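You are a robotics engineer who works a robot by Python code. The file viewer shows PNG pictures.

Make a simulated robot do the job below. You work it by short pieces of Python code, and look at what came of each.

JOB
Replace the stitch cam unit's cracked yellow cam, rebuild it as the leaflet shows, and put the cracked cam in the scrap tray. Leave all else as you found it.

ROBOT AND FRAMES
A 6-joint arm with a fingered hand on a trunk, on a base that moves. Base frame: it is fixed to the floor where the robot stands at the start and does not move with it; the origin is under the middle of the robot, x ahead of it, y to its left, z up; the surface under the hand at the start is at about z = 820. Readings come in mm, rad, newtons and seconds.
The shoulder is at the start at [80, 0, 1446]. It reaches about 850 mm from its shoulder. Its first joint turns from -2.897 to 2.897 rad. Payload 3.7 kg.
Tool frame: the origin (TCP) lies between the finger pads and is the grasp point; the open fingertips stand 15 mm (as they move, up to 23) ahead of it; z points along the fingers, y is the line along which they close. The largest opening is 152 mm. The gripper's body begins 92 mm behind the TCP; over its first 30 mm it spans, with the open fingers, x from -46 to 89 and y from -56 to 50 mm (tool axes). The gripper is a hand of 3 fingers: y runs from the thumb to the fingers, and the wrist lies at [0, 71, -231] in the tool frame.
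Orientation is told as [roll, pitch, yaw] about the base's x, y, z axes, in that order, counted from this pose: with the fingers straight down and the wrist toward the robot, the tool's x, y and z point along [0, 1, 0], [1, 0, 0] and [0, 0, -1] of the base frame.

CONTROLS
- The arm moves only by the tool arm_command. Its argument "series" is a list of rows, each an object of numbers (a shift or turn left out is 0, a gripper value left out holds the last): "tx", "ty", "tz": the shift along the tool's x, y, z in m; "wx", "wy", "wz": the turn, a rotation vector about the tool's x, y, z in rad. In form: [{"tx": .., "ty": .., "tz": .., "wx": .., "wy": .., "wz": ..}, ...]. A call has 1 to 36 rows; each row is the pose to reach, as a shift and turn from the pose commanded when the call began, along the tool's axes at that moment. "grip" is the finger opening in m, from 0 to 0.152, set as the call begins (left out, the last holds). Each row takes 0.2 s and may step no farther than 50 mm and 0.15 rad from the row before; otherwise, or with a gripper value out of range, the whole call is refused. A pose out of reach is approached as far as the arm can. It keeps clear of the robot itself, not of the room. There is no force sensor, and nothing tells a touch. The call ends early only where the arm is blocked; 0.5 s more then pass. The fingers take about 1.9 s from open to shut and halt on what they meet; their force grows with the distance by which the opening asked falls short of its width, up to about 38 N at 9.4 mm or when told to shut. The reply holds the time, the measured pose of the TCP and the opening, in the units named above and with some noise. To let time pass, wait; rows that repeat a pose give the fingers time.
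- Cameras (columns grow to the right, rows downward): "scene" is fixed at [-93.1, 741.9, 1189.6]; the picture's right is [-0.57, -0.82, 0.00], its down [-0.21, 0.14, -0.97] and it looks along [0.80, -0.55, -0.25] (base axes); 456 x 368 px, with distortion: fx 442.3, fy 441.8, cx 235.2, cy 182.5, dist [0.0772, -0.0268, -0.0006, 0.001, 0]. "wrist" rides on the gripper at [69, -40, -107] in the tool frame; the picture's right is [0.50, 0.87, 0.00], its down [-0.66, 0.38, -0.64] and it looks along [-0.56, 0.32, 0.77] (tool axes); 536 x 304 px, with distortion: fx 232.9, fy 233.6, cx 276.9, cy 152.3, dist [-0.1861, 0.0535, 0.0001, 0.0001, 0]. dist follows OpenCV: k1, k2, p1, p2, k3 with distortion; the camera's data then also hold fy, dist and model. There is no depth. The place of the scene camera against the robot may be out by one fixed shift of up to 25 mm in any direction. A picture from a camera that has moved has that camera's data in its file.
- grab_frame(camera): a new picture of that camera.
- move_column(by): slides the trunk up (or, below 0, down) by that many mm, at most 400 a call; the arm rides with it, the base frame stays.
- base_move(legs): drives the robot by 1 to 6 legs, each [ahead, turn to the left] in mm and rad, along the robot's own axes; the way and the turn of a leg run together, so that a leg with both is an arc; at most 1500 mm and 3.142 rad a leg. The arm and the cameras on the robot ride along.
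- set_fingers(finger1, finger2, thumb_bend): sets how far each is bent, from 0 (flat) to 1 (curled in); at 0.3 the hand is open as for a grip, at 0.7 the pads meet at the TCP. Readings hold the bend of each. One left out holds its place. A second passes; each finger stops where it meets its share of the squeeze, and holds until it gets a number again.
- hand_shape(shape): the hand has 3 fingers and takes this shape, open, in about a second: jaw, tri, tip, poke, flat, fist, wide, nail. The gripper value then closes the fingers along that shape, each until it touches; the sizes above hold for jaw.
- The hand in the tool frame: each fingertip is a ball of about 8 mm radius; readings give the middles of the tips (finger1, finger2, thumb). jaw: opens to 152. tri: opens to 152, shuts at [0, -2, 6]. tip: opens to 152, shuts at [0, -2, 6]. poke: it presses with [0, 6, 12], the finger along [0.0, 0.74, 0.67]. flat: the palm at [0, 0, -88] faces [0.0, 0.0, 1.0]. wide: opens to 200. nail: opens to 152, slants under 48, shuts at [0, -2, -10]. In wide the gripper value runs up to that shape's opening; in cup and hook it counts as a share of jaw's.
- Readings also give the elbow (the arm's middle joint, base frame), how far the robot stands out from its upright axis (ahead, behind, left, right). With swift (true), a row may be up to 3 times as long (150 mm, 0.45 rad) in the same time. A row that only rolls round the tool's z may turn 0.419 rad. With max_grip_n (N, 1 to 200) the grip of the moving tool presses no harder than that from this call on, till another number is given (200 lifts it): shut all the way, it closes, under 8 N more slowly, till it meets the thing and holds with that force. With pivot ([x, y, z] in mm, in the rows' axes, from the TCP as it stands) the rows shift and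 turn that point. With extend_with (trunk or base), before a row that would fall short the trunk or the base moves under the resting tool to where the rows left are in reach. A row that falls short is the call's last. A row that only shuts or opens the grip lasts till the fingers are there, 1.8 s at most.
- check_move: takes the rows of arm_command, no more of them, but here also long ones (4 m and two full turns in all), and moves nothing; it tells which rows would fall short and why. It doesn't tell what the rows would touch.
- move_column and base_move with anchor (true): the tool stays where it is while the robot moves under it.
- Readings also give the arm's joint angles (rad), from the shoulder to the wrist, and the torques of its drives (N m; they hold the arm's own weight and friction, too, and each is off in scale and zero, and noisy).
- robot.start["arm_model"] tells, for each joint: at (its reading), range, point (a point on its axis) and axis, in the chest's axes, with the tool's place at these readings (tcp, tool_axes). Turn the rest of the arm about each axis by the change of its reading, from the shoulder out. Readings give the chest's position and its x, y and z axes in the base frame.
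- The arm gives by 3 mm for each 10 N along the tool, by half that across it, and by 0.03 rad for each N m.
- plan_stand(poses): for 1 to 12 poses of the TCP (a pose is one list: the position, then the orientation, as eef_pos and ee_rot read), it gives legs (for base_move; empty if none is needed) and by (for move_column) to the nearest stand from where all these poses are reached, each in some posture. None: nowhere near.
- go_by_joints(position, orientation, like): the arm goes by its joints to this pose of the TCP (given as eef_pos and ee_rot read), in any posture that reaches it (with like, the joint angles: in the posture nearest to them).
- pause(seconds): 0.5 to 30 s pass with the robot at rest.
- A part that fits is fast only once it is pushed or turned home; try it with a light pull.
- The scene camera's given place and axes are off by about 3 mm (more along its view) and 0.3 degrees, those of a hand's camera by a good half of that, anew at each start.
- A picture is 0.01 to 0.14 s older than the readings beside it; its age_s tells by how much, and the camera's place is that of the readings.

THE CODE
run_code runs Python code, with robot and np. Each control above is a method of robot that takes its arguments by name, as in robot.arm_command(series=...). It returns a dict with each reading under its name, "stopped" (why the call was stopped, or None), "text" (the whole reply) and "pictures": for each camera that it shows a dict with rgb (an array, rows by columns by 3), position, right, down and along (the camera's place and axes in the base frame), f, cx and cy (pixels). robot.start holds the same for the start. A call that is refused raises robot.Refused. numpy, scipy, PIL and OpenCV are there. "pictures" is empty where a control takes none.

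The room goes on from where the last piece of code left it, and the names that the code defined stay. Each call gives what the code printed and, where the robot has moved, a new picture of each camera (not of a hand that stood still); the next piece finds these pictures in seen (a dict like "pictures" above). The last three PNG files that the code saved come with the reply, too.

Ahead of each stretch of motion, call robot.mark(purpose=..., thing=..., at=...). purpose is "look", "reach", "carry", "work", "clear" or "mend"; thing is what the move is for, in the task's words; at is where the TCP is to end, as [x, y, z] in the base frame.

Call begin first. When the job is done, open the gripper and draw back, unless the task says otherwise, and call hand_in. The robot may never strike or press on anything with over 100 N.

Request:
begin()

```text
The code runs in /workdir/runs/start0.
t: 0.0
eef_pos: [527.4, -97.1, 923.2]
ee_rot: [0.001, 0.0, 0.001]
gripper_width: 151.9
shape: jaw
bend: [0.3, 0.3, 0.3]
fingertips: [[73.4, 42.5, 6.0], [-72.8, 42.1, 6.3], [0.4, -84.1, 5.8]]
joint angles: [0.185, 0.864, 0.0, 0.459, -0.131, -2.011, -0.197]
joint torques: [-0.4, 21.3, 0.29, 4.7, 0.02, -0.81, -0.09]
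elbow: [354.8, -52.5, 1251.8]
trunk travel left (down, up): [-807.0, 33.0]
robot x, y, heading: [1.3, 2.0, 0.006]
stands out: [654.0, 268.0, 304.0, 304.0]
chest position: [1.1, -0.3, 1446.4]
chest axes: [[1.0, 0.0, 0.0], [0.0, 1.0, 0.0], [0.0, 0.0, 1.0]]
at 0 s; pictures: scene, wrist
```

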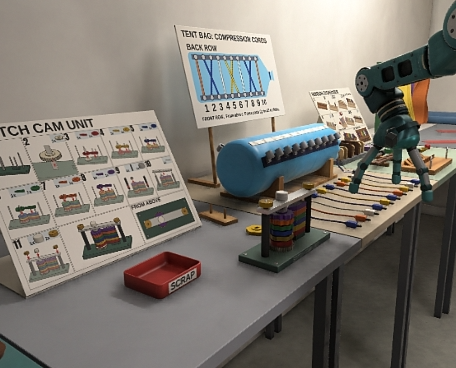

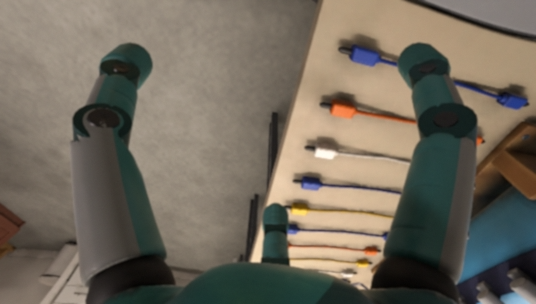

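```python
from PIL import Image
import cv2
print(robot.start.keys())
for k,v in robot.start.items():
    if k not in('pictures','text'): print(k, v)
for c,p in robot.start['pictures'].items():
    print(c,{k:v for k,v in p.items() if k!='rgb'})
fr=[robot.grab_frame(camera='scene') for i in range(8)]
print(fr[0].keys())
ims=[f['pictures']['scene']['rgb'].astype(float) for f in fr]
avg=np.mean(ims,0)
def save(a,name,box=None,s=3):
    a=np.clip(a,0,255).astype(np.uint8)
    if box: a=a[box[1]:box[3],box[0]:box[2]]
    Image.fromarray(cv2.resize(a,None,fx=s,fy=s,interpolation=cv2.INTER_CUBIC)).save(name)
save(avg,'s_all.png',None,3)
save(avg,'s_leaf.png',(0,100,210,305),6)
save(avg,'s_unit.png',(190,170,350,290),8)
```

```text
dict_keys(['stopped', 'text', 't', 'eef_pos', 'ee_rot', 'gripper_width', 'shape', 'bend', 'fingertips', 'joint angles', 'joint torques', 'elbow', 'trunk travel left (down, up)', 'robot x, y, heading', 'stands out', 'chest position', 'chest axes', 'pictures', 'arm_model'])
stopped None
t 0.0
eef_pos [527.4, -97.1, 923.2]
ee_rot [0.001, 0.0, 0.001]
gripper_width 151.9
shape jaw
bend [0.3, 0.3, 0.3]
fingertips [[73.4, 42.5, 6.0], [-72.8, 42.1, 6.3], [0.4, -84.1, 5.8]]
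joint angles [0.185, 0.864, 0.0, 0.459, -0.131, -2.011, -0.197]
joint torques [-0.4, 21.3, 0.29, 4.7, 0.02, -0.81, -0.09]
elbow [354.8, -52.5, 1251.8]
trunk travel left (down, up) [-807.0, 33.0]
robot x, y, heading [1.3, 2.0, 0.006]
stands out [654.0, 268.0, 304.0, 304.0]
chest position [1.1, -0.3, 1446.4]
chest axes [[1.0, 0.0, 0.0], [0.0, 1.0, 0.0], [0.0, 0.0, 1.0]]
arm_model {'at': [0.18413, 0.86394, 0.0, 0.45972, -0.13055, -2.0101, -0.19757], 'range': [[-2.86234, 2.86234], [-1.15192, 2.16421], [0.0, 0.0], [0.03491, 2.56563], [-2.86234, 2.86234], [-2.00713, 0.95993], [-3.00197, 3.00197]], 'point': [[79.9, 0.1, 98.3], [79.9, 0.0, 0.1], [156.5, -14.2, -66.4], [357.5, -51.7, -194.9], [428.9, -65.0, -249.4], [598.5, -96.6, -292.9], [553.5, -96.6, -346.6]], 'axis': [[0.0, 0.0, -1.0], [-0.1831, -0.9831, 0.0], [0.0, 0.0, 0.0], [-0.1831, -0.9831, 0.0], [0.9532, -0.1776, -0.2446], [-0.1503, -0.9806, 0.1262], [-0.6427, -0.0001, -0.7661]], 'slides': [False, False, False, False, False, False, False], 'tcp': [527.8, -96.6, -523.5], 'tool_axes': [[-0.0001, 1.0, 0.0], [1.0, 0.0001, 0.0001], [0.0001, 0.0, -1.0]]}
scene {'position': array([ -93.1,  741.9, 1189.6]), 'right': array([-0.5664, -0.8241,  0.    ]), 'down': array([-0.2056,  0.1413, -0.9684]), 'along': array([ 0.7981, -0.5485, -0.2495]), 'f': 442.3, 'cx': 235.2, 'cy': 182.5, 'fy': 441.8, 'dist': array([ 0.0772, -0.0268, -0.0006,  0.001 ,  0.    ]), 'model': 'radial', 'age_s': 0.044}
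wrist {'position': array([ 487.8,  -27.3, 1028.3]), 'right': array([0.8664, 0.4994, 0.0017]), 'down': array([ 0.3812, -0.6636,  0.6437]), 'along': array([ 0.3226, -0.5571, -0.7652]), 'f': 232.9, 'cx': 276.9, 'cy': 152.3, 'fy': 233.6, 'dist': array([-1.861e-01,  5.350e-02,  1.000e-04,  1.000e-04,  0.000e+00]), 'model': 'radial', 'age_s': 0.048}
dict_keys(['stopped', 'text', 'taken', 'pictures'])
at 0 s; pictures: s_all.png, s_leaf.png, s_unit.png
```

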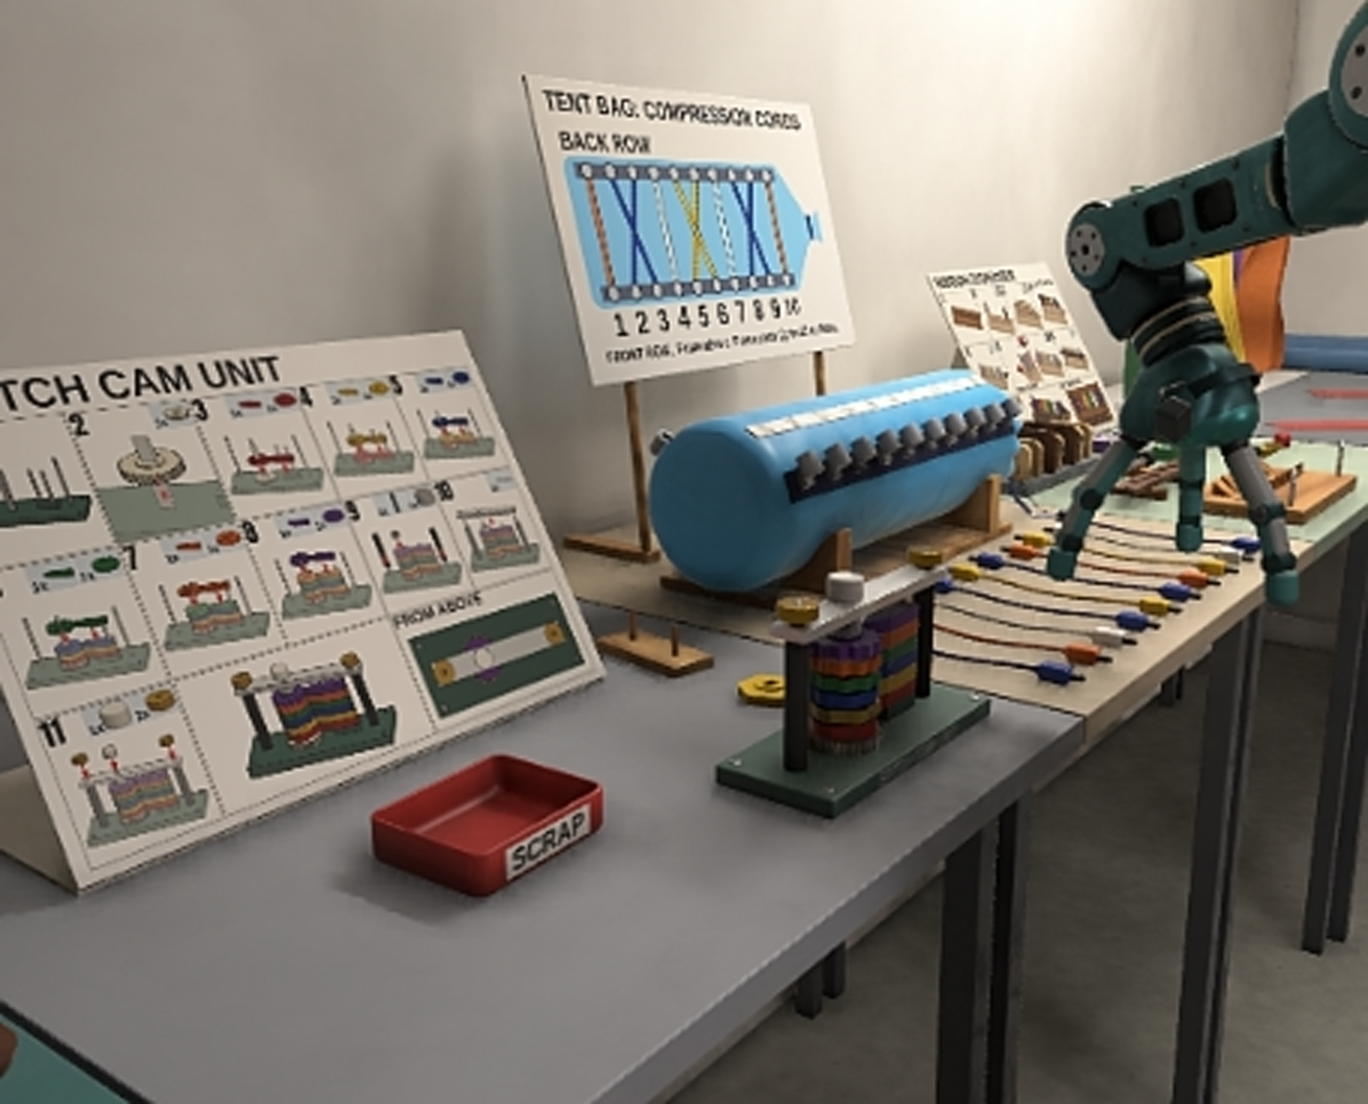

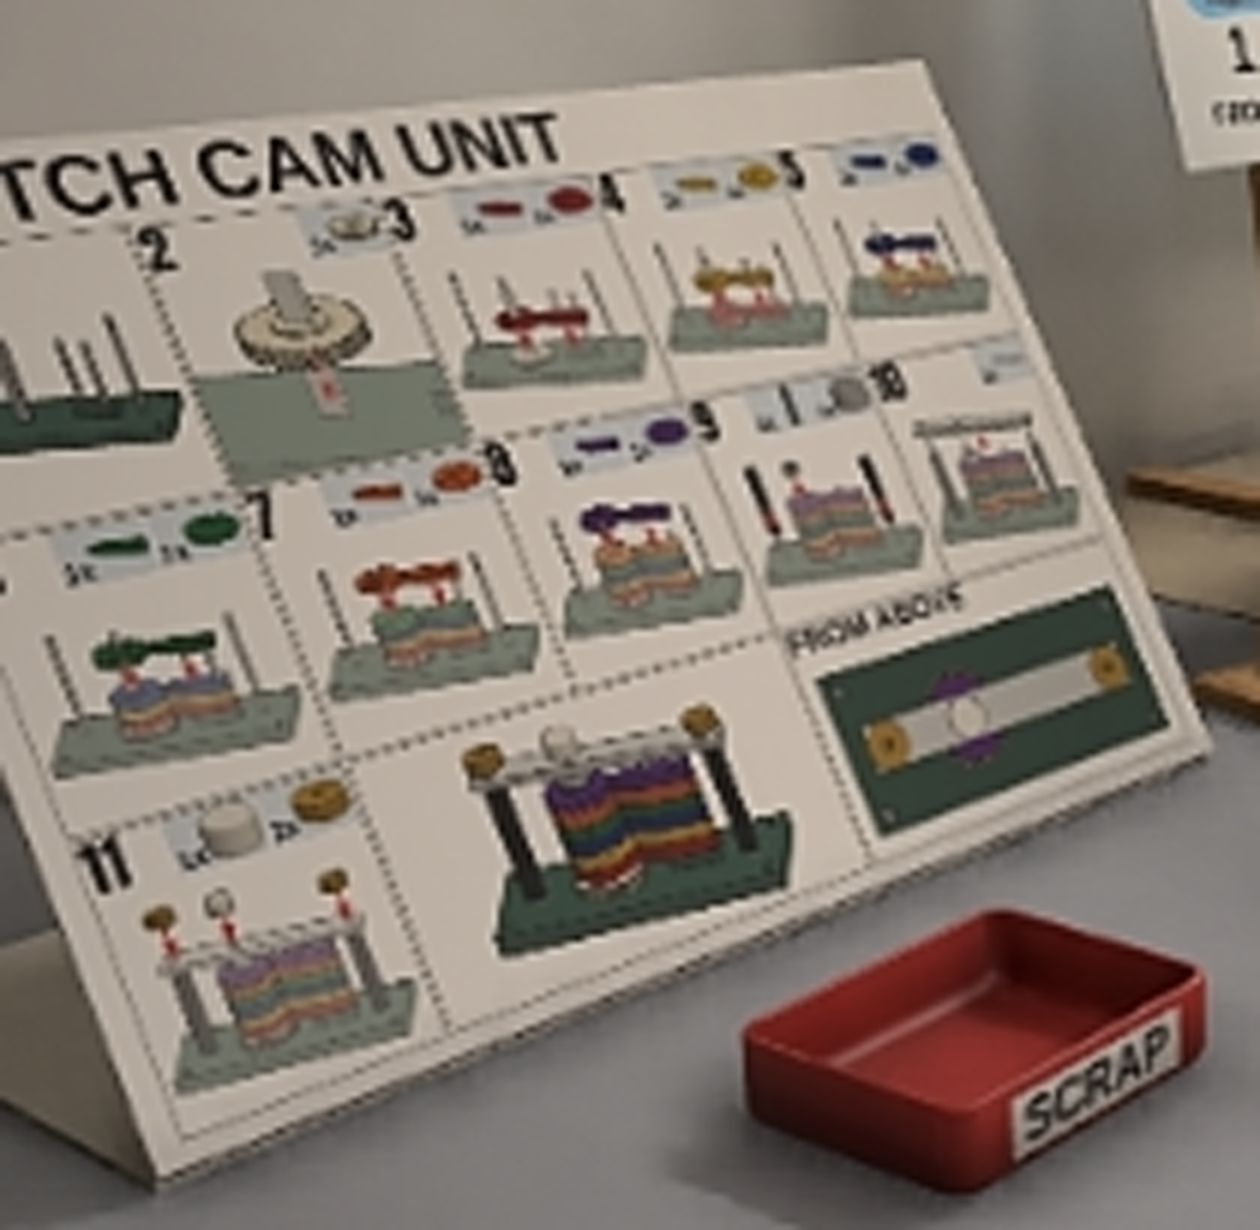

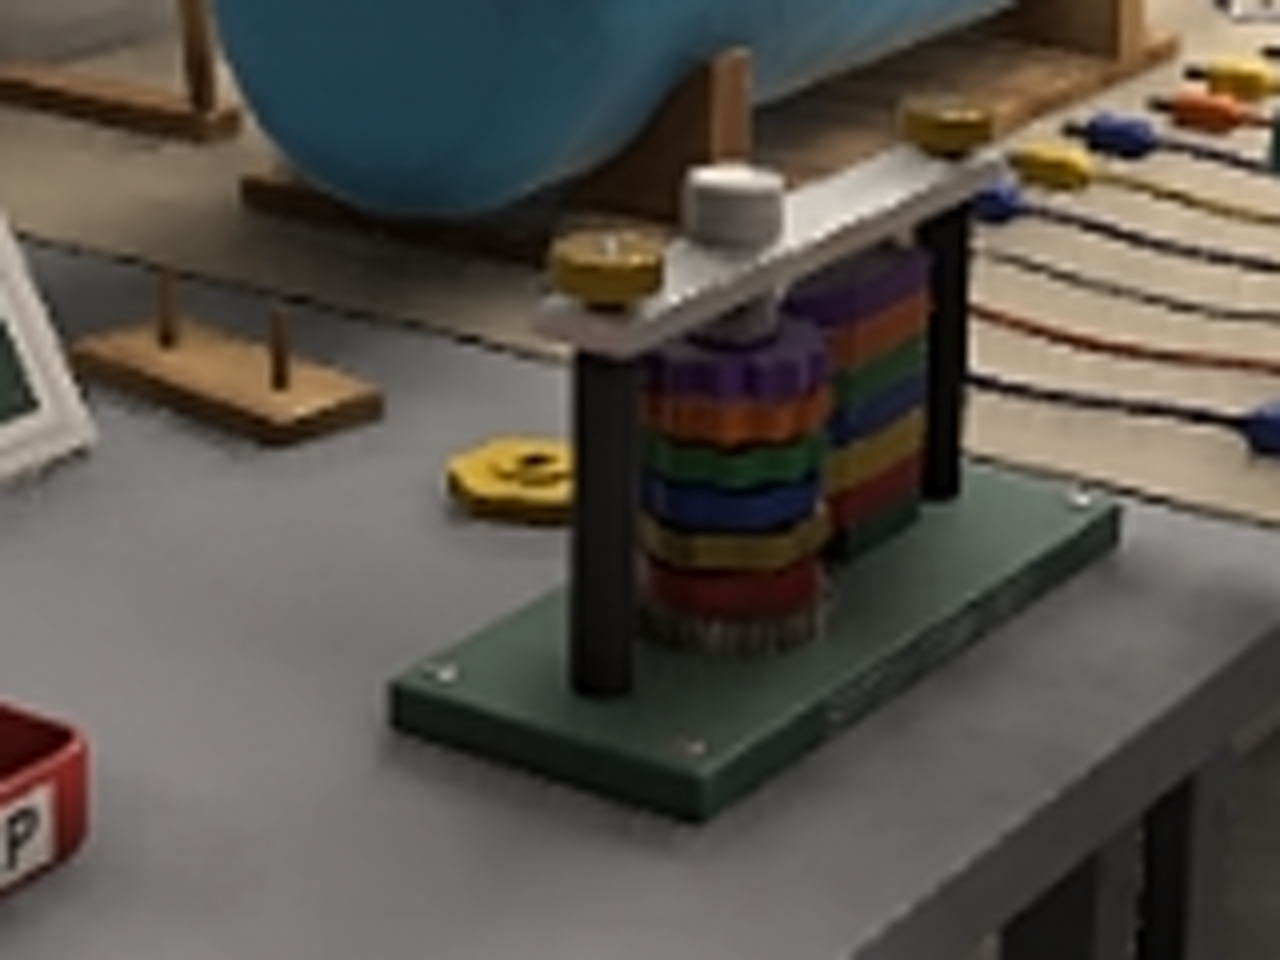

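```python
from scipy.spatial.transform import Rotation as Rot
from scipy.optimize import least_squares
import time
def K(p): return np.array([[p['f'],0,p['cx']],[0,p['fy'],p['cy']],[0,0,1.]])
def Rc(p):
    M=np.array([p['right'],p['down'],p['along']],float)
    u,s,vt=np.linalg.svd(M); return u@vt
def ray(p,uv):
    q=cv2.undistortPointsIter(np.array(uv,float).reshape(-1,1,2),K(p),np.array(p['dist'],float),None,None,(3,50,1e-9)).reshape(-1,2)
    d=np.c_[q,np.ones(len(q))]@Rc(p)
    return d/np.linalg.norm(d,axis=1)[:,None]
def onz(p,uv,z):
    d=ray(p,uv); o=np.array(p['position'],float)
    r=o+d*((z-o[2])/d[:,2])[:,None]
    return r if len(r)>1 else r[0]
def proj(p,P):
    P=np.array(P,float).reshape(-1,3)
    c=(P-np.array(p['position']))@Rc(p).T
    x=c[:,0]/c[:,2];y=c[:,1]/c[:,2];r2=x*x+y*y
    k1,k2,p1,p2,k3=p['dist']
    k=1+k1*r2+k2*r2*r2+k3*r2**3
    xd=x*k+2*p1*x*y+p2*(r2+2*x*x); yd=y*k+p1*(r2+2*y*y)+2*p2*x*y
    return np.c_[p['f']*xd+p['cx'],p['fy']*yd+p['cy']]
def grab(cam,n=8):
    fr=[robot.grab_frame(camera=cam)['pictures'][cam] for i in range(n)]
    p=dict(fr[-1]); p['rgb']=np.mean([f['rgb'].astype(float) for f in fr],0)
    for k in('position','right','down','along'): p[k]=np.mean([f[k] for f in fr],0)
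    return p
S0=grab('scene',40)
def c2(x,y,box,s): return (box[0]+(x+.5)/s-.5, box[1]+(y+.5)/s-.5)
b=(190,170);np.set_printoptions(precision=1,suppress=True,linewidth=160)
for n,(x,y),z in [('base fl bot',(705,822),820),('base bl bot',(390,728),820),('base fr bot',(1120,545),820),('spare',(525,490),824),('rack1',(275,445),820),('rack2',(383,415),820),('rack3',(75,365),820)]:
    print(n,onz(S0,c2(x,y,b,8),z))
for n,(x,y),z in [('tray',(478,893),820),('tray2',(603,835),820),('tray3',(374,853),820),('leafL',(78,892),820),('leafR',(605,680),820),('tablecorner',(1085,716),820),('tableedge',(575,1103),820),('tableL',(0,1000),820),('tableL2',(135,1103),820),('tablefar',(580,596),820)]:
    print(n,onz(S0,c2(x,y,(0,0),3),z))
# top-down ortho
def ortho(p,x0,x1,y0,y1,z,s):
    xs=np.arange(x1,x0,-1/s); ys=np.arange(y1,y0,-1/s)
    X,Y=np.meshgrid(xs,ys,indexing='ij')
    uv=proj(p,np.c_[X.ravel(),Y.ravel(),np.full(X.size,z)]).reshape(X.shape+(2,)).astype(np.float32)
    return cv2.remap(p['rgb'].astype(np.float32),uv[...,0],uv[...,1],cv2.INTER_CUBIC)
save(ortho(S0,400,1100,-100,900,820,1.2),'o.png',None,1)
save(255*(S0['rgb']/255)**0.7,'u.png',(230,180,340,280),12)
```

```text
base fl bot [489.3 245.3 820. ]
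base bl bot [573.4 276.3 820. ]
base fr bot [558.7  36.6 820. ]
spare [678.7 155.1 824. ]
rack1 [761.  188.2 820. ]
rack2 [764.8 145.5 820. ]
rack3 [861.5 200.3 820. ]
tray [529.8 467.6 820. ]
tray2 [550.6 375.7 820. ]
tray3 [608.  497.4 820. ]
leafL [658.9 645.9 820. ]
leafR [785.2 237.6 820. ]
tablecorner [516.6 -19.2 820. ]
tableedge [344.1 509.1 820. ]
tableL [569. 695. 820.]
tableL2 [452.  660.1 820. ]
tablefar [1005.6  137.3  820. ]
at 0 s; pictures: o.png, u.png
```

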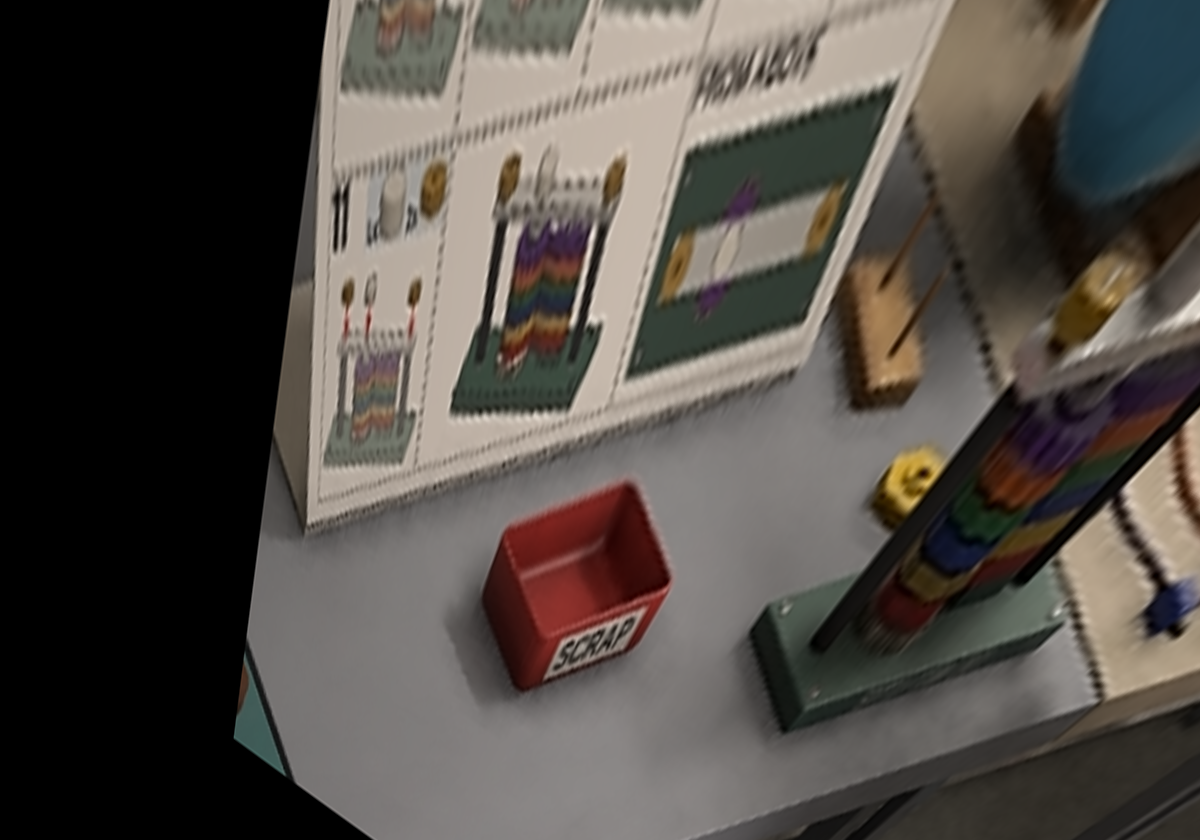

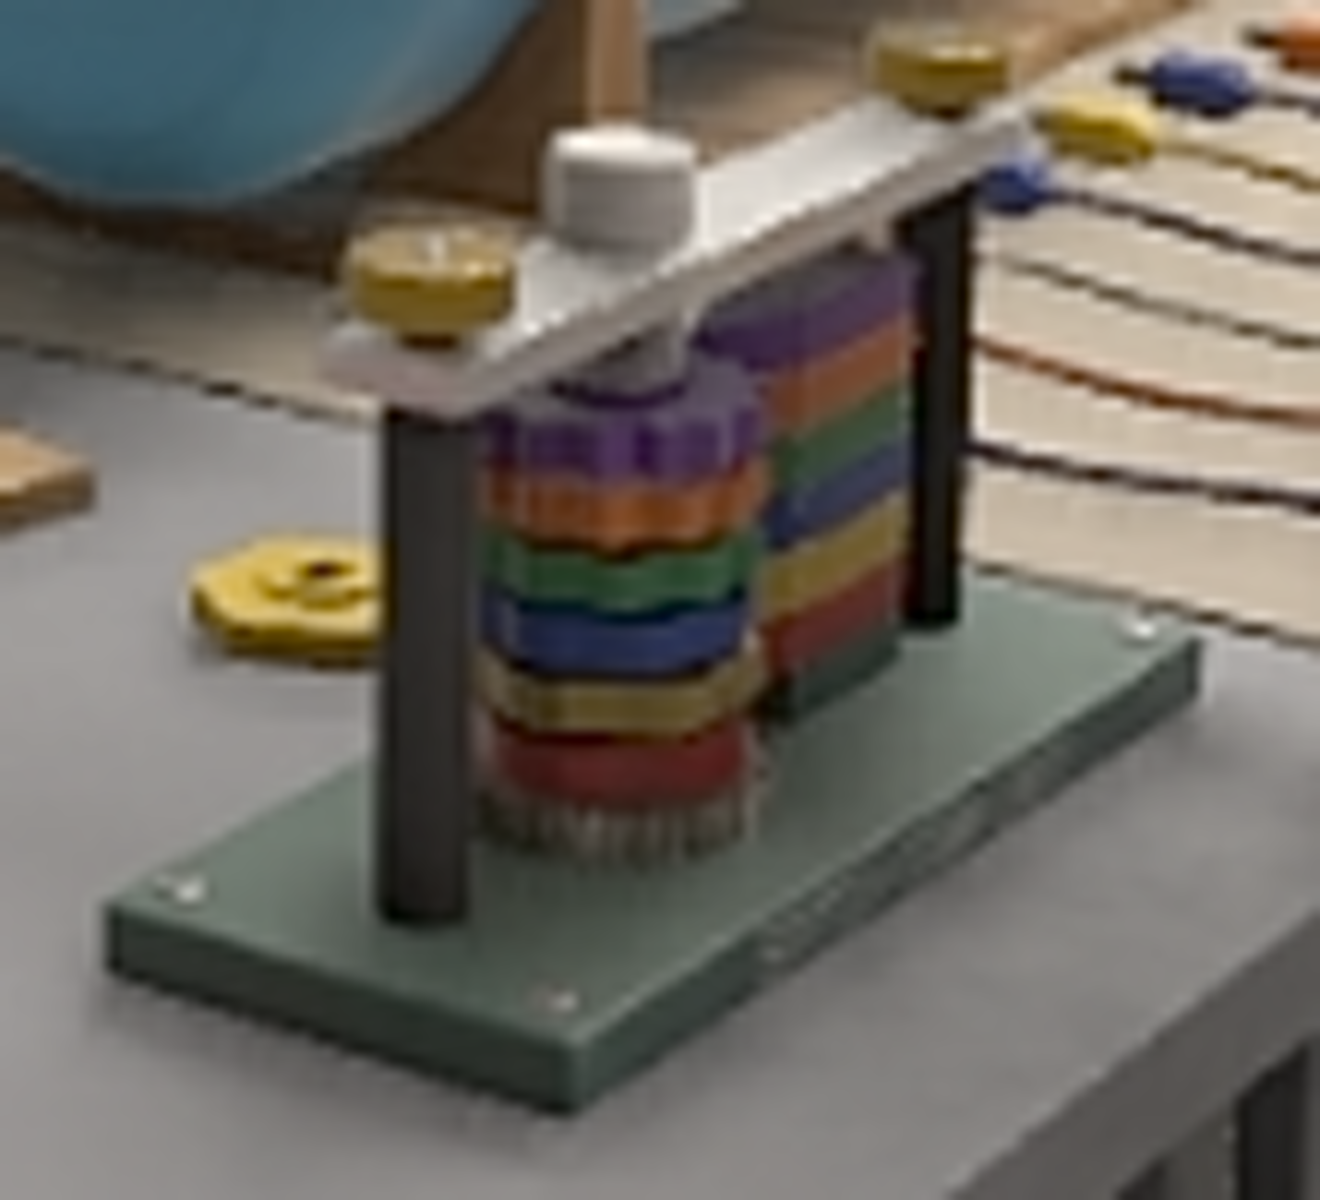

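```python
A=onz(S0,c2(78,892,(0,0),3),820);B=onz(S0,c2(605,680,(0,0),3),820)
eu=(B-A)/np.linalg.norm(B-A); nrm=np.array([-eu[1],eu[0],0])
print(eu*100,nrm*100,np.linalg.norm(B-A))
d=ray(S0,c2(461,329,(0,0),3))[0];o=S0['position']
t=((B-o)@eu)/(d@eu);C=o+t*d;print(C,np.linalg.norm(C-B),(C-B)@nrm,C[2]-820)
ev=(C-B)/np.linalg.norm(C-B)
def plane(p,O,eu,ev,u0,u1,v0,v1,s):
    U,V=np.meshgrid(np.arange(u0,u1,1/s),np.arange(v1,v0,-1/s))
    P=O+U.reshape(-1,1)*eu+V.reshape(-1,1)*ev
    uv=proj(p,P).reshape(U.shape+(2,)).astype(np.float32)
    return cv2.remap(p['rgb'].astype(np.float32),uv[...,0],uv[...,1],cv2.INTER_LANCZOS4)
LA,Leu,Lev=A,eu,ev
save(plane(S0,A,eu,ev,0,430,0,290,3.5)*1.2,'leaf.png',None,1)
am=robot.start['arm_model']
AT=np.array(am['at']);PT=np.array(am['point']);AX=np.array(am['axis']);RG=np.array(am['range'])
def fk(q):
    R=np.eye(3);t=np.zeros(3);pts=[]
    for i in range(7):
        pts.append(R@PT[i]+t)
        if i==2: continue
        a=AX[i]/np.linalg.norm(AX[i]);Ri=Rot.from_rotvec(a*(q[i]-AT[i])).as_matrix()
        t=R@(PT[i]-Ri@PT[i])+t;R=R@Ri
    return R@np.array(am['tcp'])+t,R@np.array(am['tool_axes']).T,np.array(pts)
R0=np.array([[0,1,0],[1,0,0],[0,0,-1.]]).T
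def Rt(rpy): return Rot.from_euler('xyz',rpy).as_matrix()@R0
idx=[0,1,3,4,5,6]
def ik(P,R,q0):
    def f(x):
        q=np.zeros(7);q[idx]=x;p,r,_=fk(q)
        return np.r_[p-P,200*Rot.from_matrix(r@R.T).as_rotvec()]
    s=least_squares(f,np.clip(np.array(q0)[idx],RG[idx,0]+1e-3,RG[idx,1]-1e-3),bounds=(RG[idx,0],RG[idx,1]))
    q=np.zeros(7);q[idx]=s.x;return q,np.linalg.norm(s.fun)
np.set_printoptions(precision=2)
for X,Z in[(500,-520),(450,-450),(500,-400),(450,-350),(550,-350)]:
    print(X,Z)
    for sg in(1,-1):
        q=AT.copy()
        for yw in np.arange(0,271,30):
            q,e=ik(np.array([X,0,Z]),Rt([0,0,np.radians(sg*yw)]),q)
            if sg==1: print('  ',sg*yw,q,round(e,1))
```

```text
[ 29.6 -95.5   0. ] [95.5 29.6  0. ] 427.4079012020896
[ 931.   282.7 1091.3] 311.29977292557453 152.61166337760488 271.32495061205645
500 -520
   0 [ 0.    0.91  0.    0.31 -0.   -2.01 -0.  ] 23.8
   30 [-0.07  0.84  0.    0.45 -0.31 -2.01 -0.49] 26.9
   60 [-0.13  0.51  0.    1.13 -0.61 -2.01 -1.1 ] 11.5
   90 [-0.17  0.39  0.    1.36 -0.71 -1.82 -1.56] 0.0
   120 [-0.16  0.28  0.    1.54 -0.64 -1.53 -2.01] 0.0
   150 [-0.1   0.19  0.    1.66 -0.4  -1.28 -2.52] 0.0
   180 [-0.06  0.15  0.    1.7  -0.12 -1.16 -3.  ] 19.4
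   210 [-0.24  0.07  0.    1.71 -0.29 -1.   -3.  ] 107.8
   240 [-0.41 -0.12  0.    1.64 -0.63 -0.56 -3.  ] 185.3
   270 [-0.03 -0.01  0.    1.59 -2.57  0.96 -1.58] 139.1
450 -450
   0 [ 0.    1.08  0.    0.03 -0.   -2.01 -0.  ] 76.6
   30 [-0.07  1.08  0.    0.03 -0.3  -2.01 -0.47] 77.4
   60 [-0.15  1.08  0.    0.03 -0.55 -1.93 -0.88] 89.4
   90 [-0.2   1.07  0.    0.03 -0.7  -1.73 -1.27] 109.3
   120 [-0.22  1.07  0.    0.03 -0.73 -1.49 -1.69] 132.6
   150 [-0.16  1.08  0.    0.03 -0.55 -1.22 -2.26] 153.7
   180 [-0.05  1.09  0.    0.03 -0.12 -1.06 -3.  ] 163.7
   210 [-0.21  1.06  0.    0.03 -0.3  -1.02 -3.  ] 190.3
   240 [-0.39  0.97  0.    0.03 -0.54 -0.92 -3.  ] 239.7
   270 [-0.53  0.8   0.    0.03 -0.91 -0.71 -3.  ] 292.8
500 -400
   0 [ 0.    1.19  0.    0.03 -0.   -2.01 -0.  ] 69.3
   30 [-0.06  1.2   0.    0.03 -0.32 -2.01 -0.53] 65.2
   60 [-0.13  1.2   0.    0.03 -0.56 -1.96 -0.94] 73.2
   90 [-0.17  1.2   0.    0.03 -0.7  -1.75 -1.36] 93.7
   120 [-0.18  1.2   0.    0.03 -0.7  -1.51 -1.79] 117.1
   150 [-0.12  1.21  0.    0.03 -0.49 -1.25 -2.36] 137.4
   180 [-0.05  1.22  0.    0.03 -0.12 -1.12 -3.  ] 146.8
   210 [-0.19  1.19  0.    0.03 -0.29 -1.08 -3.  ] 180.0
   240 [-0.34  1.11  0.    0.03 -0.51 -0.99 -3.  ] 238.8
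   270 [-0.48  0.94  0.    0.03 -0.88 -0.78 -3.  ] 301.5
450 -350
   0 [ 0.    1.19  0.    0.03 -0.   -2.01 -0.  ] 138.6
   30 [-0.03  1.21  0.    0.03 -0.34 -2.01 -0.67] 129.1
   60 [-0.11  1.24  0.    0.03 -0.58 -2.01 -1.09] 119.9
   90 [-0.19  1.24  0.    0.03 -0.72 -1.94 -1.44] 134.2
   120 [-0.19  1.25  0.    0.03 -0.7  -1.69 -1.87] 157.4
   150 [-0.13  1.27  0.    0.03 -0.47 -1.45 -2.42] 177.4
   180 [-0.05  1.28  0.    0.03 -0.12 -1.34 -3.  ] 186.9
   210 [-0.2   1.26  0.    0.03 -0.24 -1.31 -3.  ] 216.3
   240 [-0.35  1.2   0.    0.03 -0.41 -1.25 -3.  ] 271.0
   270 [-0.54  1.06  0.    0.03 -0.69 -1.12 -3.  ] 334.4
550 -350
   0 [ 0.    1.3   0.    0.03 -0.   -2.01 -0.  ] 61.0
   30 [-0.05  1.31  0.    0.03 -0.33 -2.01 -0.57] 50.7
   60 [-0.12  1.32  0.    0.03 -0.58 -1.97 -0.99] 51.9
   90 [-0.15  1.32  0.    0.03 -0.7  -1.76 -1.42] 73.0
   120 [-0.15  1.32  0.    0.03 -0.68 -1.51 -1.87] 96.4
   150 [-0.1   1.33  0.    0.03 -0.45 -1.27 -2.42] 115.9
   180 [-0.04  1.34  0.    0.03 -0.12 -1.15 -3.  ] 125.2
   210 [-0.17  1.31  0.    0.03 -0.27 -1.11 -3.  ] 166.2
   240 [-0.3   1.24  0.    0.03 -0.47 -1.03 -3.  ] 234.5
   270 [-0.43  1.08  0.    0.03 -0.84 -0.82 -3.  ] 306.0
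at 0 s; pictures: leaf.png
```

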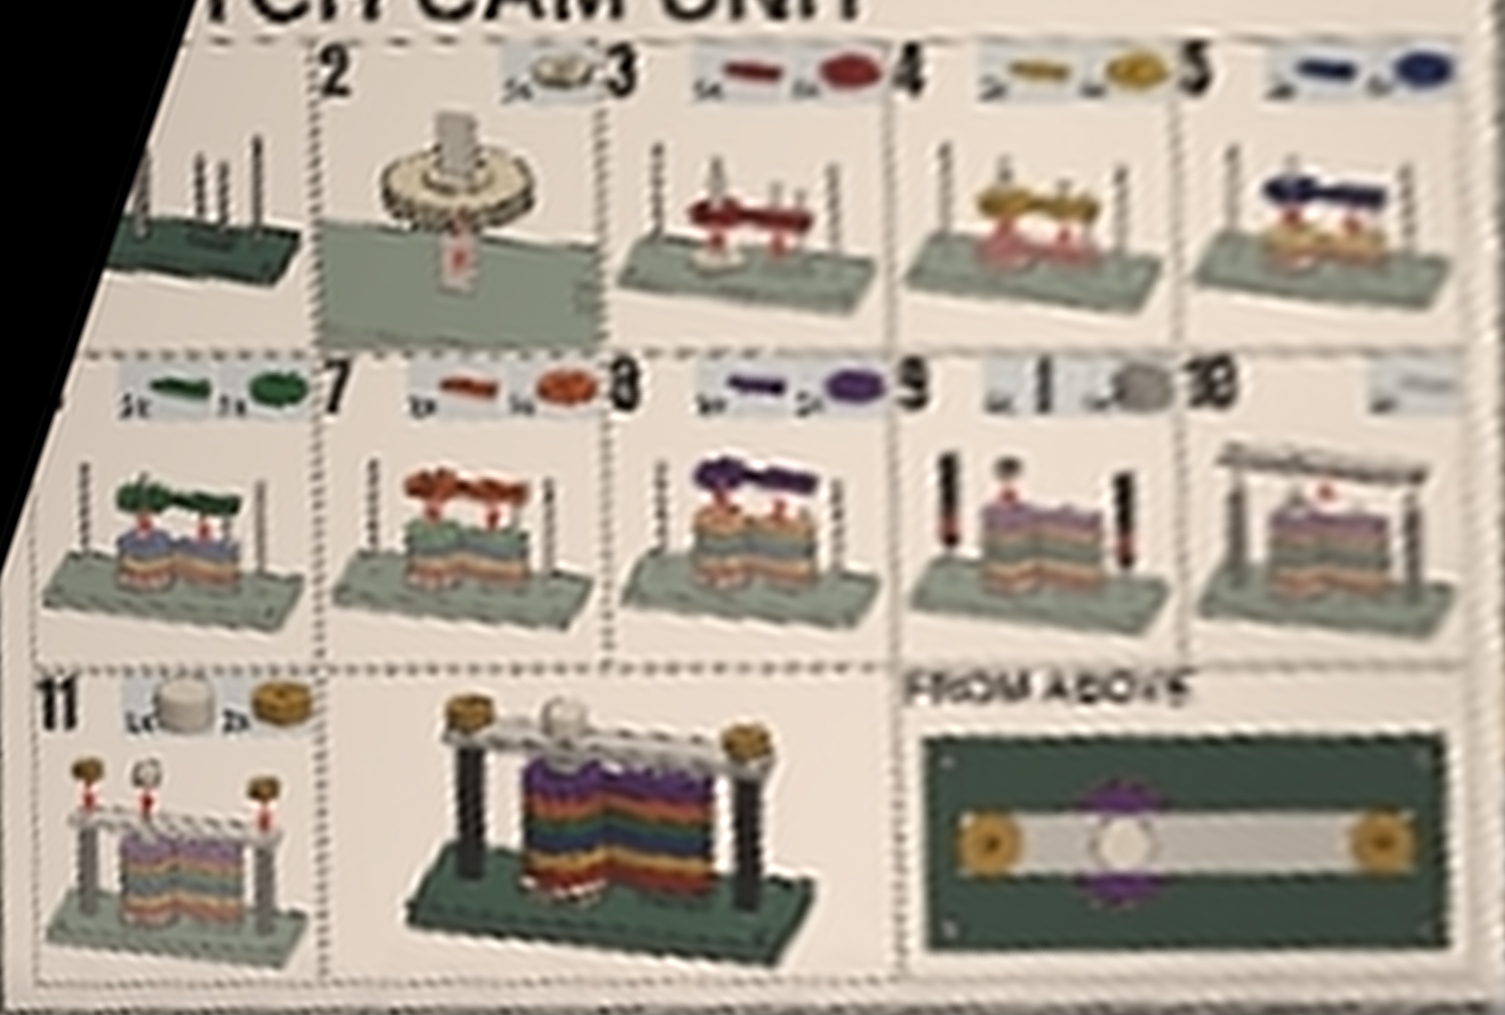

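```python
def ik2(P,R):
    best=None
    yaw=np.arctan2(R[1,1],R[0,1])-np.arctan2(P[1],P[0]-80); yaw=(yaw+np.pi)%(2*np.pi)-np.pi
    for q2,q4 in[(0.6,1.3),(1.0,0.8),(0.3,1.9)]:
        q,e=ik(P,R,[-np.arctan2(P[1],P[0]-80),q2,0,q4,-0.6*np.sin(yaw),-1.6,-yaw])
        if best is None or e<best[1]-1e-3: best=(q,e)
        if e<0.01:break
    return best
for dz in(-300,-400,-500,-600):
  print('tcp below shoulder',dz)
  for X in(380,450,520,590,660,730):
    s=''
    for yw in(60,75,90,105,120,135,150,165):
        q,e=ik2(np.array([X,0,dz]),Rt([0,0,np.radians(yw)]))
        m=np.min(np.minimum(q-RG[:,0],RG[:,1]-q)[idx])
        s+=f' {yw}:'+(f'{m:.2f}' if e<.1 else ' -- ')
    print('  ',X,s)
Y=np.radians(130)
print(robot.plan_stand(poses=[[567,156,1000,0,0,Y],[679,155,826,0,0,Y],[570,435,860,0,0,Y],[800,175,900,0,0,Y],[430,400,826,0,0,Y]]))
```

```text
tcp below shoulder -300
   380  60: --  75: --  90: --  105: --  120: --  135: --  150: --  165: -- 
   450  60: --  75: --  90: --  105: --  120: --  135: --  150: --  165: -- 
   520  60: --  75: --  90: --  105: --  120: --  135:0.01 150:0.06 165:0.03
   590  60: --  75: --  90: --  105: --  120:0.09 135:0.17 150:0.23 165:0.06
   660  60: --  75:0.13 90:0.13 105:0.21 120:0.30 135:0.37 150:0.34 165:0.10
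   730  60: --  75: --  90: --  105: --  120: --  135:0.32 150:0.46 165:0.16
tcp below shoulder -400
   380  60: --  75: --  90: --  105: --  120: --  135:0.11 150:0.17 165:0.09
   450  60: --  75: --  90: --  105: --  120:0.07 135:0.18 150:0.27 165:0.09
   520  60: --  75: --  90: --  105:0.06 120:0.18 135:0.28 150:0.33 165:0.10
   590  60: --  75: --  90:0.08 105:0.20 120:0.31 135:0.42 150:0.37 165:0.12
   660  60: --  75: --  90: --  105:0.44 120:0.52 135:0.61 150:0.44 165:0.15
   730  60: --  75: --  90: --  105: --  120: --  135: --  150: --  165:0.26
tcp below shoulder -500
   380  60: --  75: --  90: --  105:0.14 120:0.30 135:0.45 150:0.44 165:0.18
   450  60: --  75: --  90:0.06 105:0.21 120:0.36 135:0.50 150:0.45 165:0.17
   520  60: --  75:0.04 90:0.17 105:0.31 120:0.45 135:0.58 150:0.46 165:0.17
   590  60: --  75:0.29 90:0.36 105:0.46 120:0.59 135:0.71 150:0.50 165:0.19
   660  60: --  75: --  90: --  105: --  120: --  135:0.58 150:0.60 165:0.24
   730  60: --  75: --  90: --  105: --  120: --  135: --  150: --  165: -- 
tcp below shoulder -600
   380  60:0.01 75:0.13 90:0.27 105:0.43 120:0.60 135:0.77 150:0.65 165:0.28
   450  60:0.11 75:0.22 90:0.35 105:0.50 120:0.66 135:0.82 150:0.62 165:0.26
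   520  60:0.36 75:0.41 90:0.50 105:0.62 120:0.75 135:0.90 150:0.63 165:0.27
   590  60: --  75: --  90: --  105: --  120:0.38 135:0.65 150:0.72 165:0.32
   660  60: --  75: --  90: --  105: --  120: --  135: --  150: --  165: -- 
   730  60: --  75: --  90: --  105: --  120: --  135: --  150: --  165: -- 
{'stopped': None, 'text': 'legs: [[0.0, 0.785], [424.3, 0.0], [0.0, -0.785]]\nby: 0.0', 'legs': [[0.0, 0.785], [424.3, 0.0], [0.0, -0.785]], 'by': 0.0, 'pictures': {}}
at 0 s; pictures: scene, wrist
```

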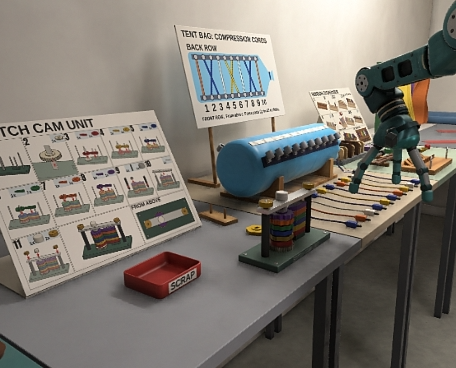

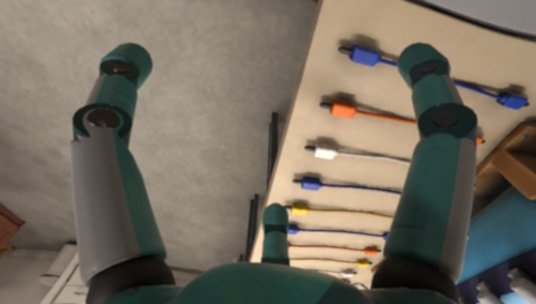

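```python
fr=[robot.grab_frame(camera='wrist') for i in range(10)]
print(fr[0]['text'],fr[0]['taken'])
for f in fr[:6]:
    p=f['pictures']['wrist'];print(p['position'],p['along']*100,p['right']*100)
print([m for m in dir(robot) if not m.startswith('_')])
r=robot.check_move(series=[{'tz':-0.05}]);print(r)
```

```text
taken 
[ 487.8  -27.3 1028.3] [ 32.26 -55.71 -76.52] [86.64 49.94  0.17]
[ 487.8  -27.3 1028.3] [ 32.26 -55.71 -76.52] [86.64 49.94  0.17]
[ 487.8  -27.3 1028.3] [ 32.26 -55.71 -76.52] [86.64 49.94  0.17]
[ 487.8  -27.3 1028.3] [ 32.26 -55.71 -76.52] [86.64 49.94  0.17]
[ 487.8  -27.3 1028.3] [ 32.26 -55.71 -76.52] [86.64 49.94  0.17]
[ 487.8  -27.3 1028.3] [ 32.26 -55.71 -76.52] [86.64 49.94  0.17]
['Refused', 'start']
{'stopped': None, 'text': 'would fall short: row 1 (row 1: joint 5 at its end (1 is at the shoulder); short by 48.0 mm and 0.0 rad; no clear posture reaches the last pose from here; with extend_with the robot looks for a place from which the rows are in reach)\nfingertips at the last pose, as now bent (base frame): [[570.0, -24.0, 967.0], [570.0, -170.0, 967.0], [444.0, -97.0, 967.0]]', 'would fall short': 'row 1 (row 1: joint 5 at its end (1 is at the shoulder); short by 48.0 mm and 0.0 rad; no clear posture reaches the last pose from here; with extend_with the robot looks for a place from which the rows are in reach)', 'fingertips at the last pose, as now bent (base frame)': [[570.0, -24.0, 967.0], [570.0, -170.0, 967.0], [444.0, -97.0, 967.0]], 'pictures': {}}
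at 0 s; pictures: scene, wrist
```

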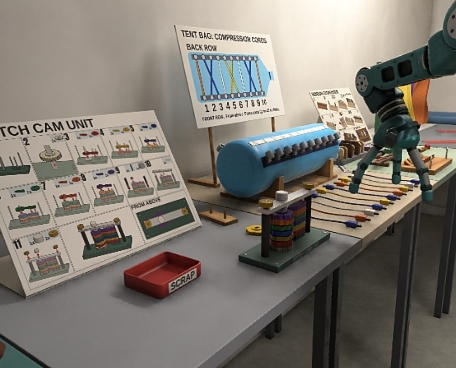

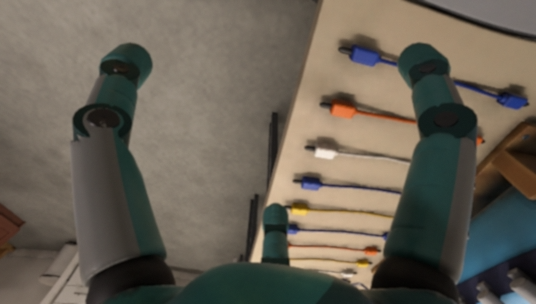

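```python
def Rz(a): return Rot.from_euler('z',a).as_matrix()
def rpy(R): return Rot.from_matrix(R@R0.T).as_euler('xyz')
V1=np.array([555,125,1025.]);Y1=np.radians(150)
th=0.3;L=95;bx=np.array([L/th*np.sin(th),L/th*(1-np.cos(th)),0])
pre=Rz(-th)@(V1-bx)+[0,0,60];Rpre=Rt([0,0,Y1-th])
q1,e=ik2(pre-[0,0,1446.4],Rpre);print(pre,q1,e)
tips=np.array(robot.start['fingertips'])
for s in np.linspace(0,1,11):
    p,R,_=fk(AT+(q1-AT)*s);p=p+[0,0,1446.4]
    print(round(s,1),p,np.degrees(rpy(R)).round(),(p+tips@R.T).round().tolist())
```

```text
[ 473.57  -30.45 1085.  ] [-0.06  0.35  0.    2.09 -0.55 -1.9  -2.59] 2.2211506014939142e-13
0.0 [527.8 -96.6 922.9] [-0. -0.  0.] [[570.0, -23.0, 917.0], [570.0, -169.0, 917.0], [444.0, -96.0, 917.0]]
0.1 [553.06 -77.83 930.69] [ 4. -6. 13.] [[578.0, 3.0, 935.0], [611.0, -139.0, 924.0], [472.0, -95.0, 915.0]]
0.2 [569.63 -58.69 943.04] [  6. -12.  26.] [[574.0, 26.0, 953.0], [641.0, -104.0, 939.0], [496.0, -93.0, 919.0]]
0.3 [577.48 -40.75 958.31] [  5. -17.  40.] [[561.0, 42.0, 971.0], [657.0, -68.0, 959.0], [517.0, -91.0, 928.0]]
0.4 [577.22 -25.45 975.14] [  3. -20.  55.] [[541.0, 50.0, 988.0], [661.0, -32.0, 981.0], [532.0, -88.0, 941.0]]
0.5 [569.94 -13.98 992.59] [ -0. -21.  70.] [[516.0, 51.0, 1002.0], [653.0, -0.0, 1002.0], [543.0, -85.0, 957.0]]
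0.6 [ 557.     -7.21 1010.15] [ -3. -20.  84.] [[489.0, 43.0, 1015.0], [634.0, 26.0, 1022.0], [549.0, -84.0, 976.0]]
0.7 [ 539.8    -5.58 1027.78] [ -5. -16.  98.] [[462.0, 28.0, 1028.0], [606.0, 45.0, 1040.0], [551.0, -84.0, 999.0]]
0.8 [ 519.59   -9.16 1045.76] [ -5. -12. 111.] [[436.0, 7.0, 1042.0], [573.0, 55.0, 1055.0], [548.0, -85.0, 1023.0]]
0.9 [ 497.33  -17.65 1064.64] [ -4.  -6. 122.] [[413.0, -20.0, 1058.0], [537.0, 57.0, 1067.0], [542.0, -88.0, 1050.0]]
1.0 [ 473.57  -30.45 1085.  ] [  0.  -0. 133.] [[391.0, -49.0, 1079.0], [498.0, 50.0, 1079.0], [530.0, -92.0, 1079.0]]
at 0 s; pictures: none, as the robot has not moved
```

```python
pre=np.array([465,-90,1085.])
q1,e=ik2(pre-[0,0,1446.4],Rpre);print(q1,e)
for s in np.linspace(0,1,11):
    p,R,_=fk(AT+(q1-AT)*s);p=p+[0,0,1446.4]
    print(round(s,1),(p+tips@R.T).round().tolist()[0])
V1=Rz(th)@pre+bx-[0,0,60]
robot.mark(purpose='reach',thing='stitch cam unit',at=V1.round().tolist())
r=robot.go_by_joints(position=pre.tolist(),orientation=[0,0,Y1-th],like=q1.tolist());print(r['text'])
if not r['stopped']:
    r=robot.base_move(legs=[[95,0.3]]);print(r['text'])
```

```text
[ 0.11  0.34  0.    2.12 -0.45 -1.86 -2.69] 4.216193229509096e-13
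0.0 [570.0, -23.0, 917.0]
0.1 [579.0, -2.0, 936.0]
0.2 [575.0, 14.0, 956.0]
0.3 [561.0, 24.0, 975.0]
0.4 [540.0, 27.0, 991.0]
0.5 [514.0, 21.0, 1005.0]
0.6 [485.0, 7.0, 1017.0]
0.7 [457.0, -14.0, 1029.0]
0.8 [430.0, -42.0, 1041.0]
0.9 [405.0, -74.0, 1058.0]
1.0 [382.0, -109.0, 1079.0]
t: 3.4
eef_pos: [464.7, -90.1, 1083.4]
ee_rot: [0.002, 0.0, 2.319]
gripper_width: 151.9
shape: jaw
bend: [0.3, 0.3, 0.3]
fingertips: [[73.4, 42.5, 6.0], [-72.8, 42.1, 6.3], [0.4, -84.1, 5.8]]
joint angles: [0.112, 0.337, 0.0, 2.115, -0.456, -1.859, -2.695]
joint torques: [-1.12, 13.67, 0.44, 4.54, -0.12, 0.72, -0.19]
elbow: [223.9, -15.2, 1137.6]
trunk travel left (down, up): [-807.0, 33.0]
robot x, y, heading: [1.3, 2.0, 0.006]
stands out: [535.0, 268.0, 304.0, 304.0]
chest position: [1.2, -0.3, 1446.4]
chest axes: [[1.0, 0.0, -0.0001], [0.0, 1.0, 0.0], [0.0001, 0.0, 1.0]]
t: 5.0
eef_pos: [562.8, 65.8, 1086.2]
ee_rot: [0.0, 0.002, 2.618]
gripper_width: 151.9
shape: jaw
bend: [0.3, 0.3, 0.3]
fingertips: [[73.4, 42.5, 6.0], [-72.8, 42.1, 6.3], [0.4, -84.1, 5.8]]
joint angles: [0.112, 0.337, 0.0, 2.117, -0.456, -1.857, -2.695]
joint torques: [-0.02, 13.95, -0.09, 4.85, -0.02, 0.69, -0.08]
elbow: [311.6, 65.3, 1136.9]
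trunk travel left (down, up): [-807.0, 33.0]
robot x, y, heading: [90.7, 11.8, 0.294]
stands out: [534.0, 268.0, 304.0, 304.0]
chest position: [91.4, 12.3, 1445.7]
chest axes: [[0.9549, 0.2971, 0.0014], [-0.2971, 0.9549, 0.0007], [-0.0011, -0.0011, 1.0]]
at 5 s; pictures: scene, wrist
```

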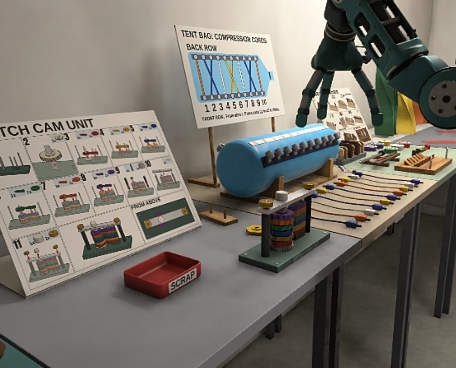

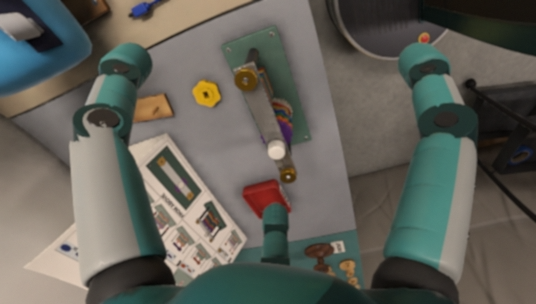

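```python
W={}
W['a']=grab('wrist',16);Sa=grab('scene',16);ra=r
robot.mark(purpose='reach',thing='stitch cam unit',at=[563,66,1026])
r=robot.move_column(by=-60);print(r['text'])
W['b']=grab('wrist',16);Sb=grab('scene',16);rb=r
def show(p,name,box=None,s=3,g=0.8,rot=True):
    a=255*(np.clip(p['rgb'],0,255)/255)**g
    if box: a=a[box[1]:box[3],box[0]:box[2]]
    a=cv2.resize(a.astype(np.float32),None,fx=s,fy=s,interpolation=cv2.INTER_LANCZOS4)
    Image.fromarray(np.clip(a,0,255).astype(np.uint8)).save(name)
show(W['a'],'wa.png');show(W['b'],'wb.png');show(W['b'],'wb2.png',(150,0,350,200),6)
```

```text
t: 6.3
eef_pos: [564.1, 65.3, 1025.3]
ee_rot: [0.001, 0.002, 2.618]
gripper_width: 151.9
shape: jaw
bend: [0.3, 0.3, 0.3]
fingertips: [[73.4, 42.5, 6.0], [-72.8, 42.1, 6.3], [0.4, -84.1, 5.8]]
joint angles: [0.113, 0.337, 0.0, 2.119, -0.456, -1.859, -2.695]
joint torques: [-0.4, 13.29, 0.6, 4.26, -0.06, 0.72, -0.05]
elbow: [313.2, 65.0, 1075.4]
trunk travel left (down, up): [-747.0, 93.0]
robot x, y, heading: [90.7, 11.8, 0.294]
stands out: [535.0, 268.0, 304.0, 304.0]
chest position: [93.9, 14.5, 1387.7]
chest axes: [[0.9548, 0.2972, -0.0002], [-0.2972, 0.9548, 0.0001], [0.0002, 0.0, 1.0]]
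at 6 s; pictures: scene, wrist, wa.png, wb.png, wb2.png
```

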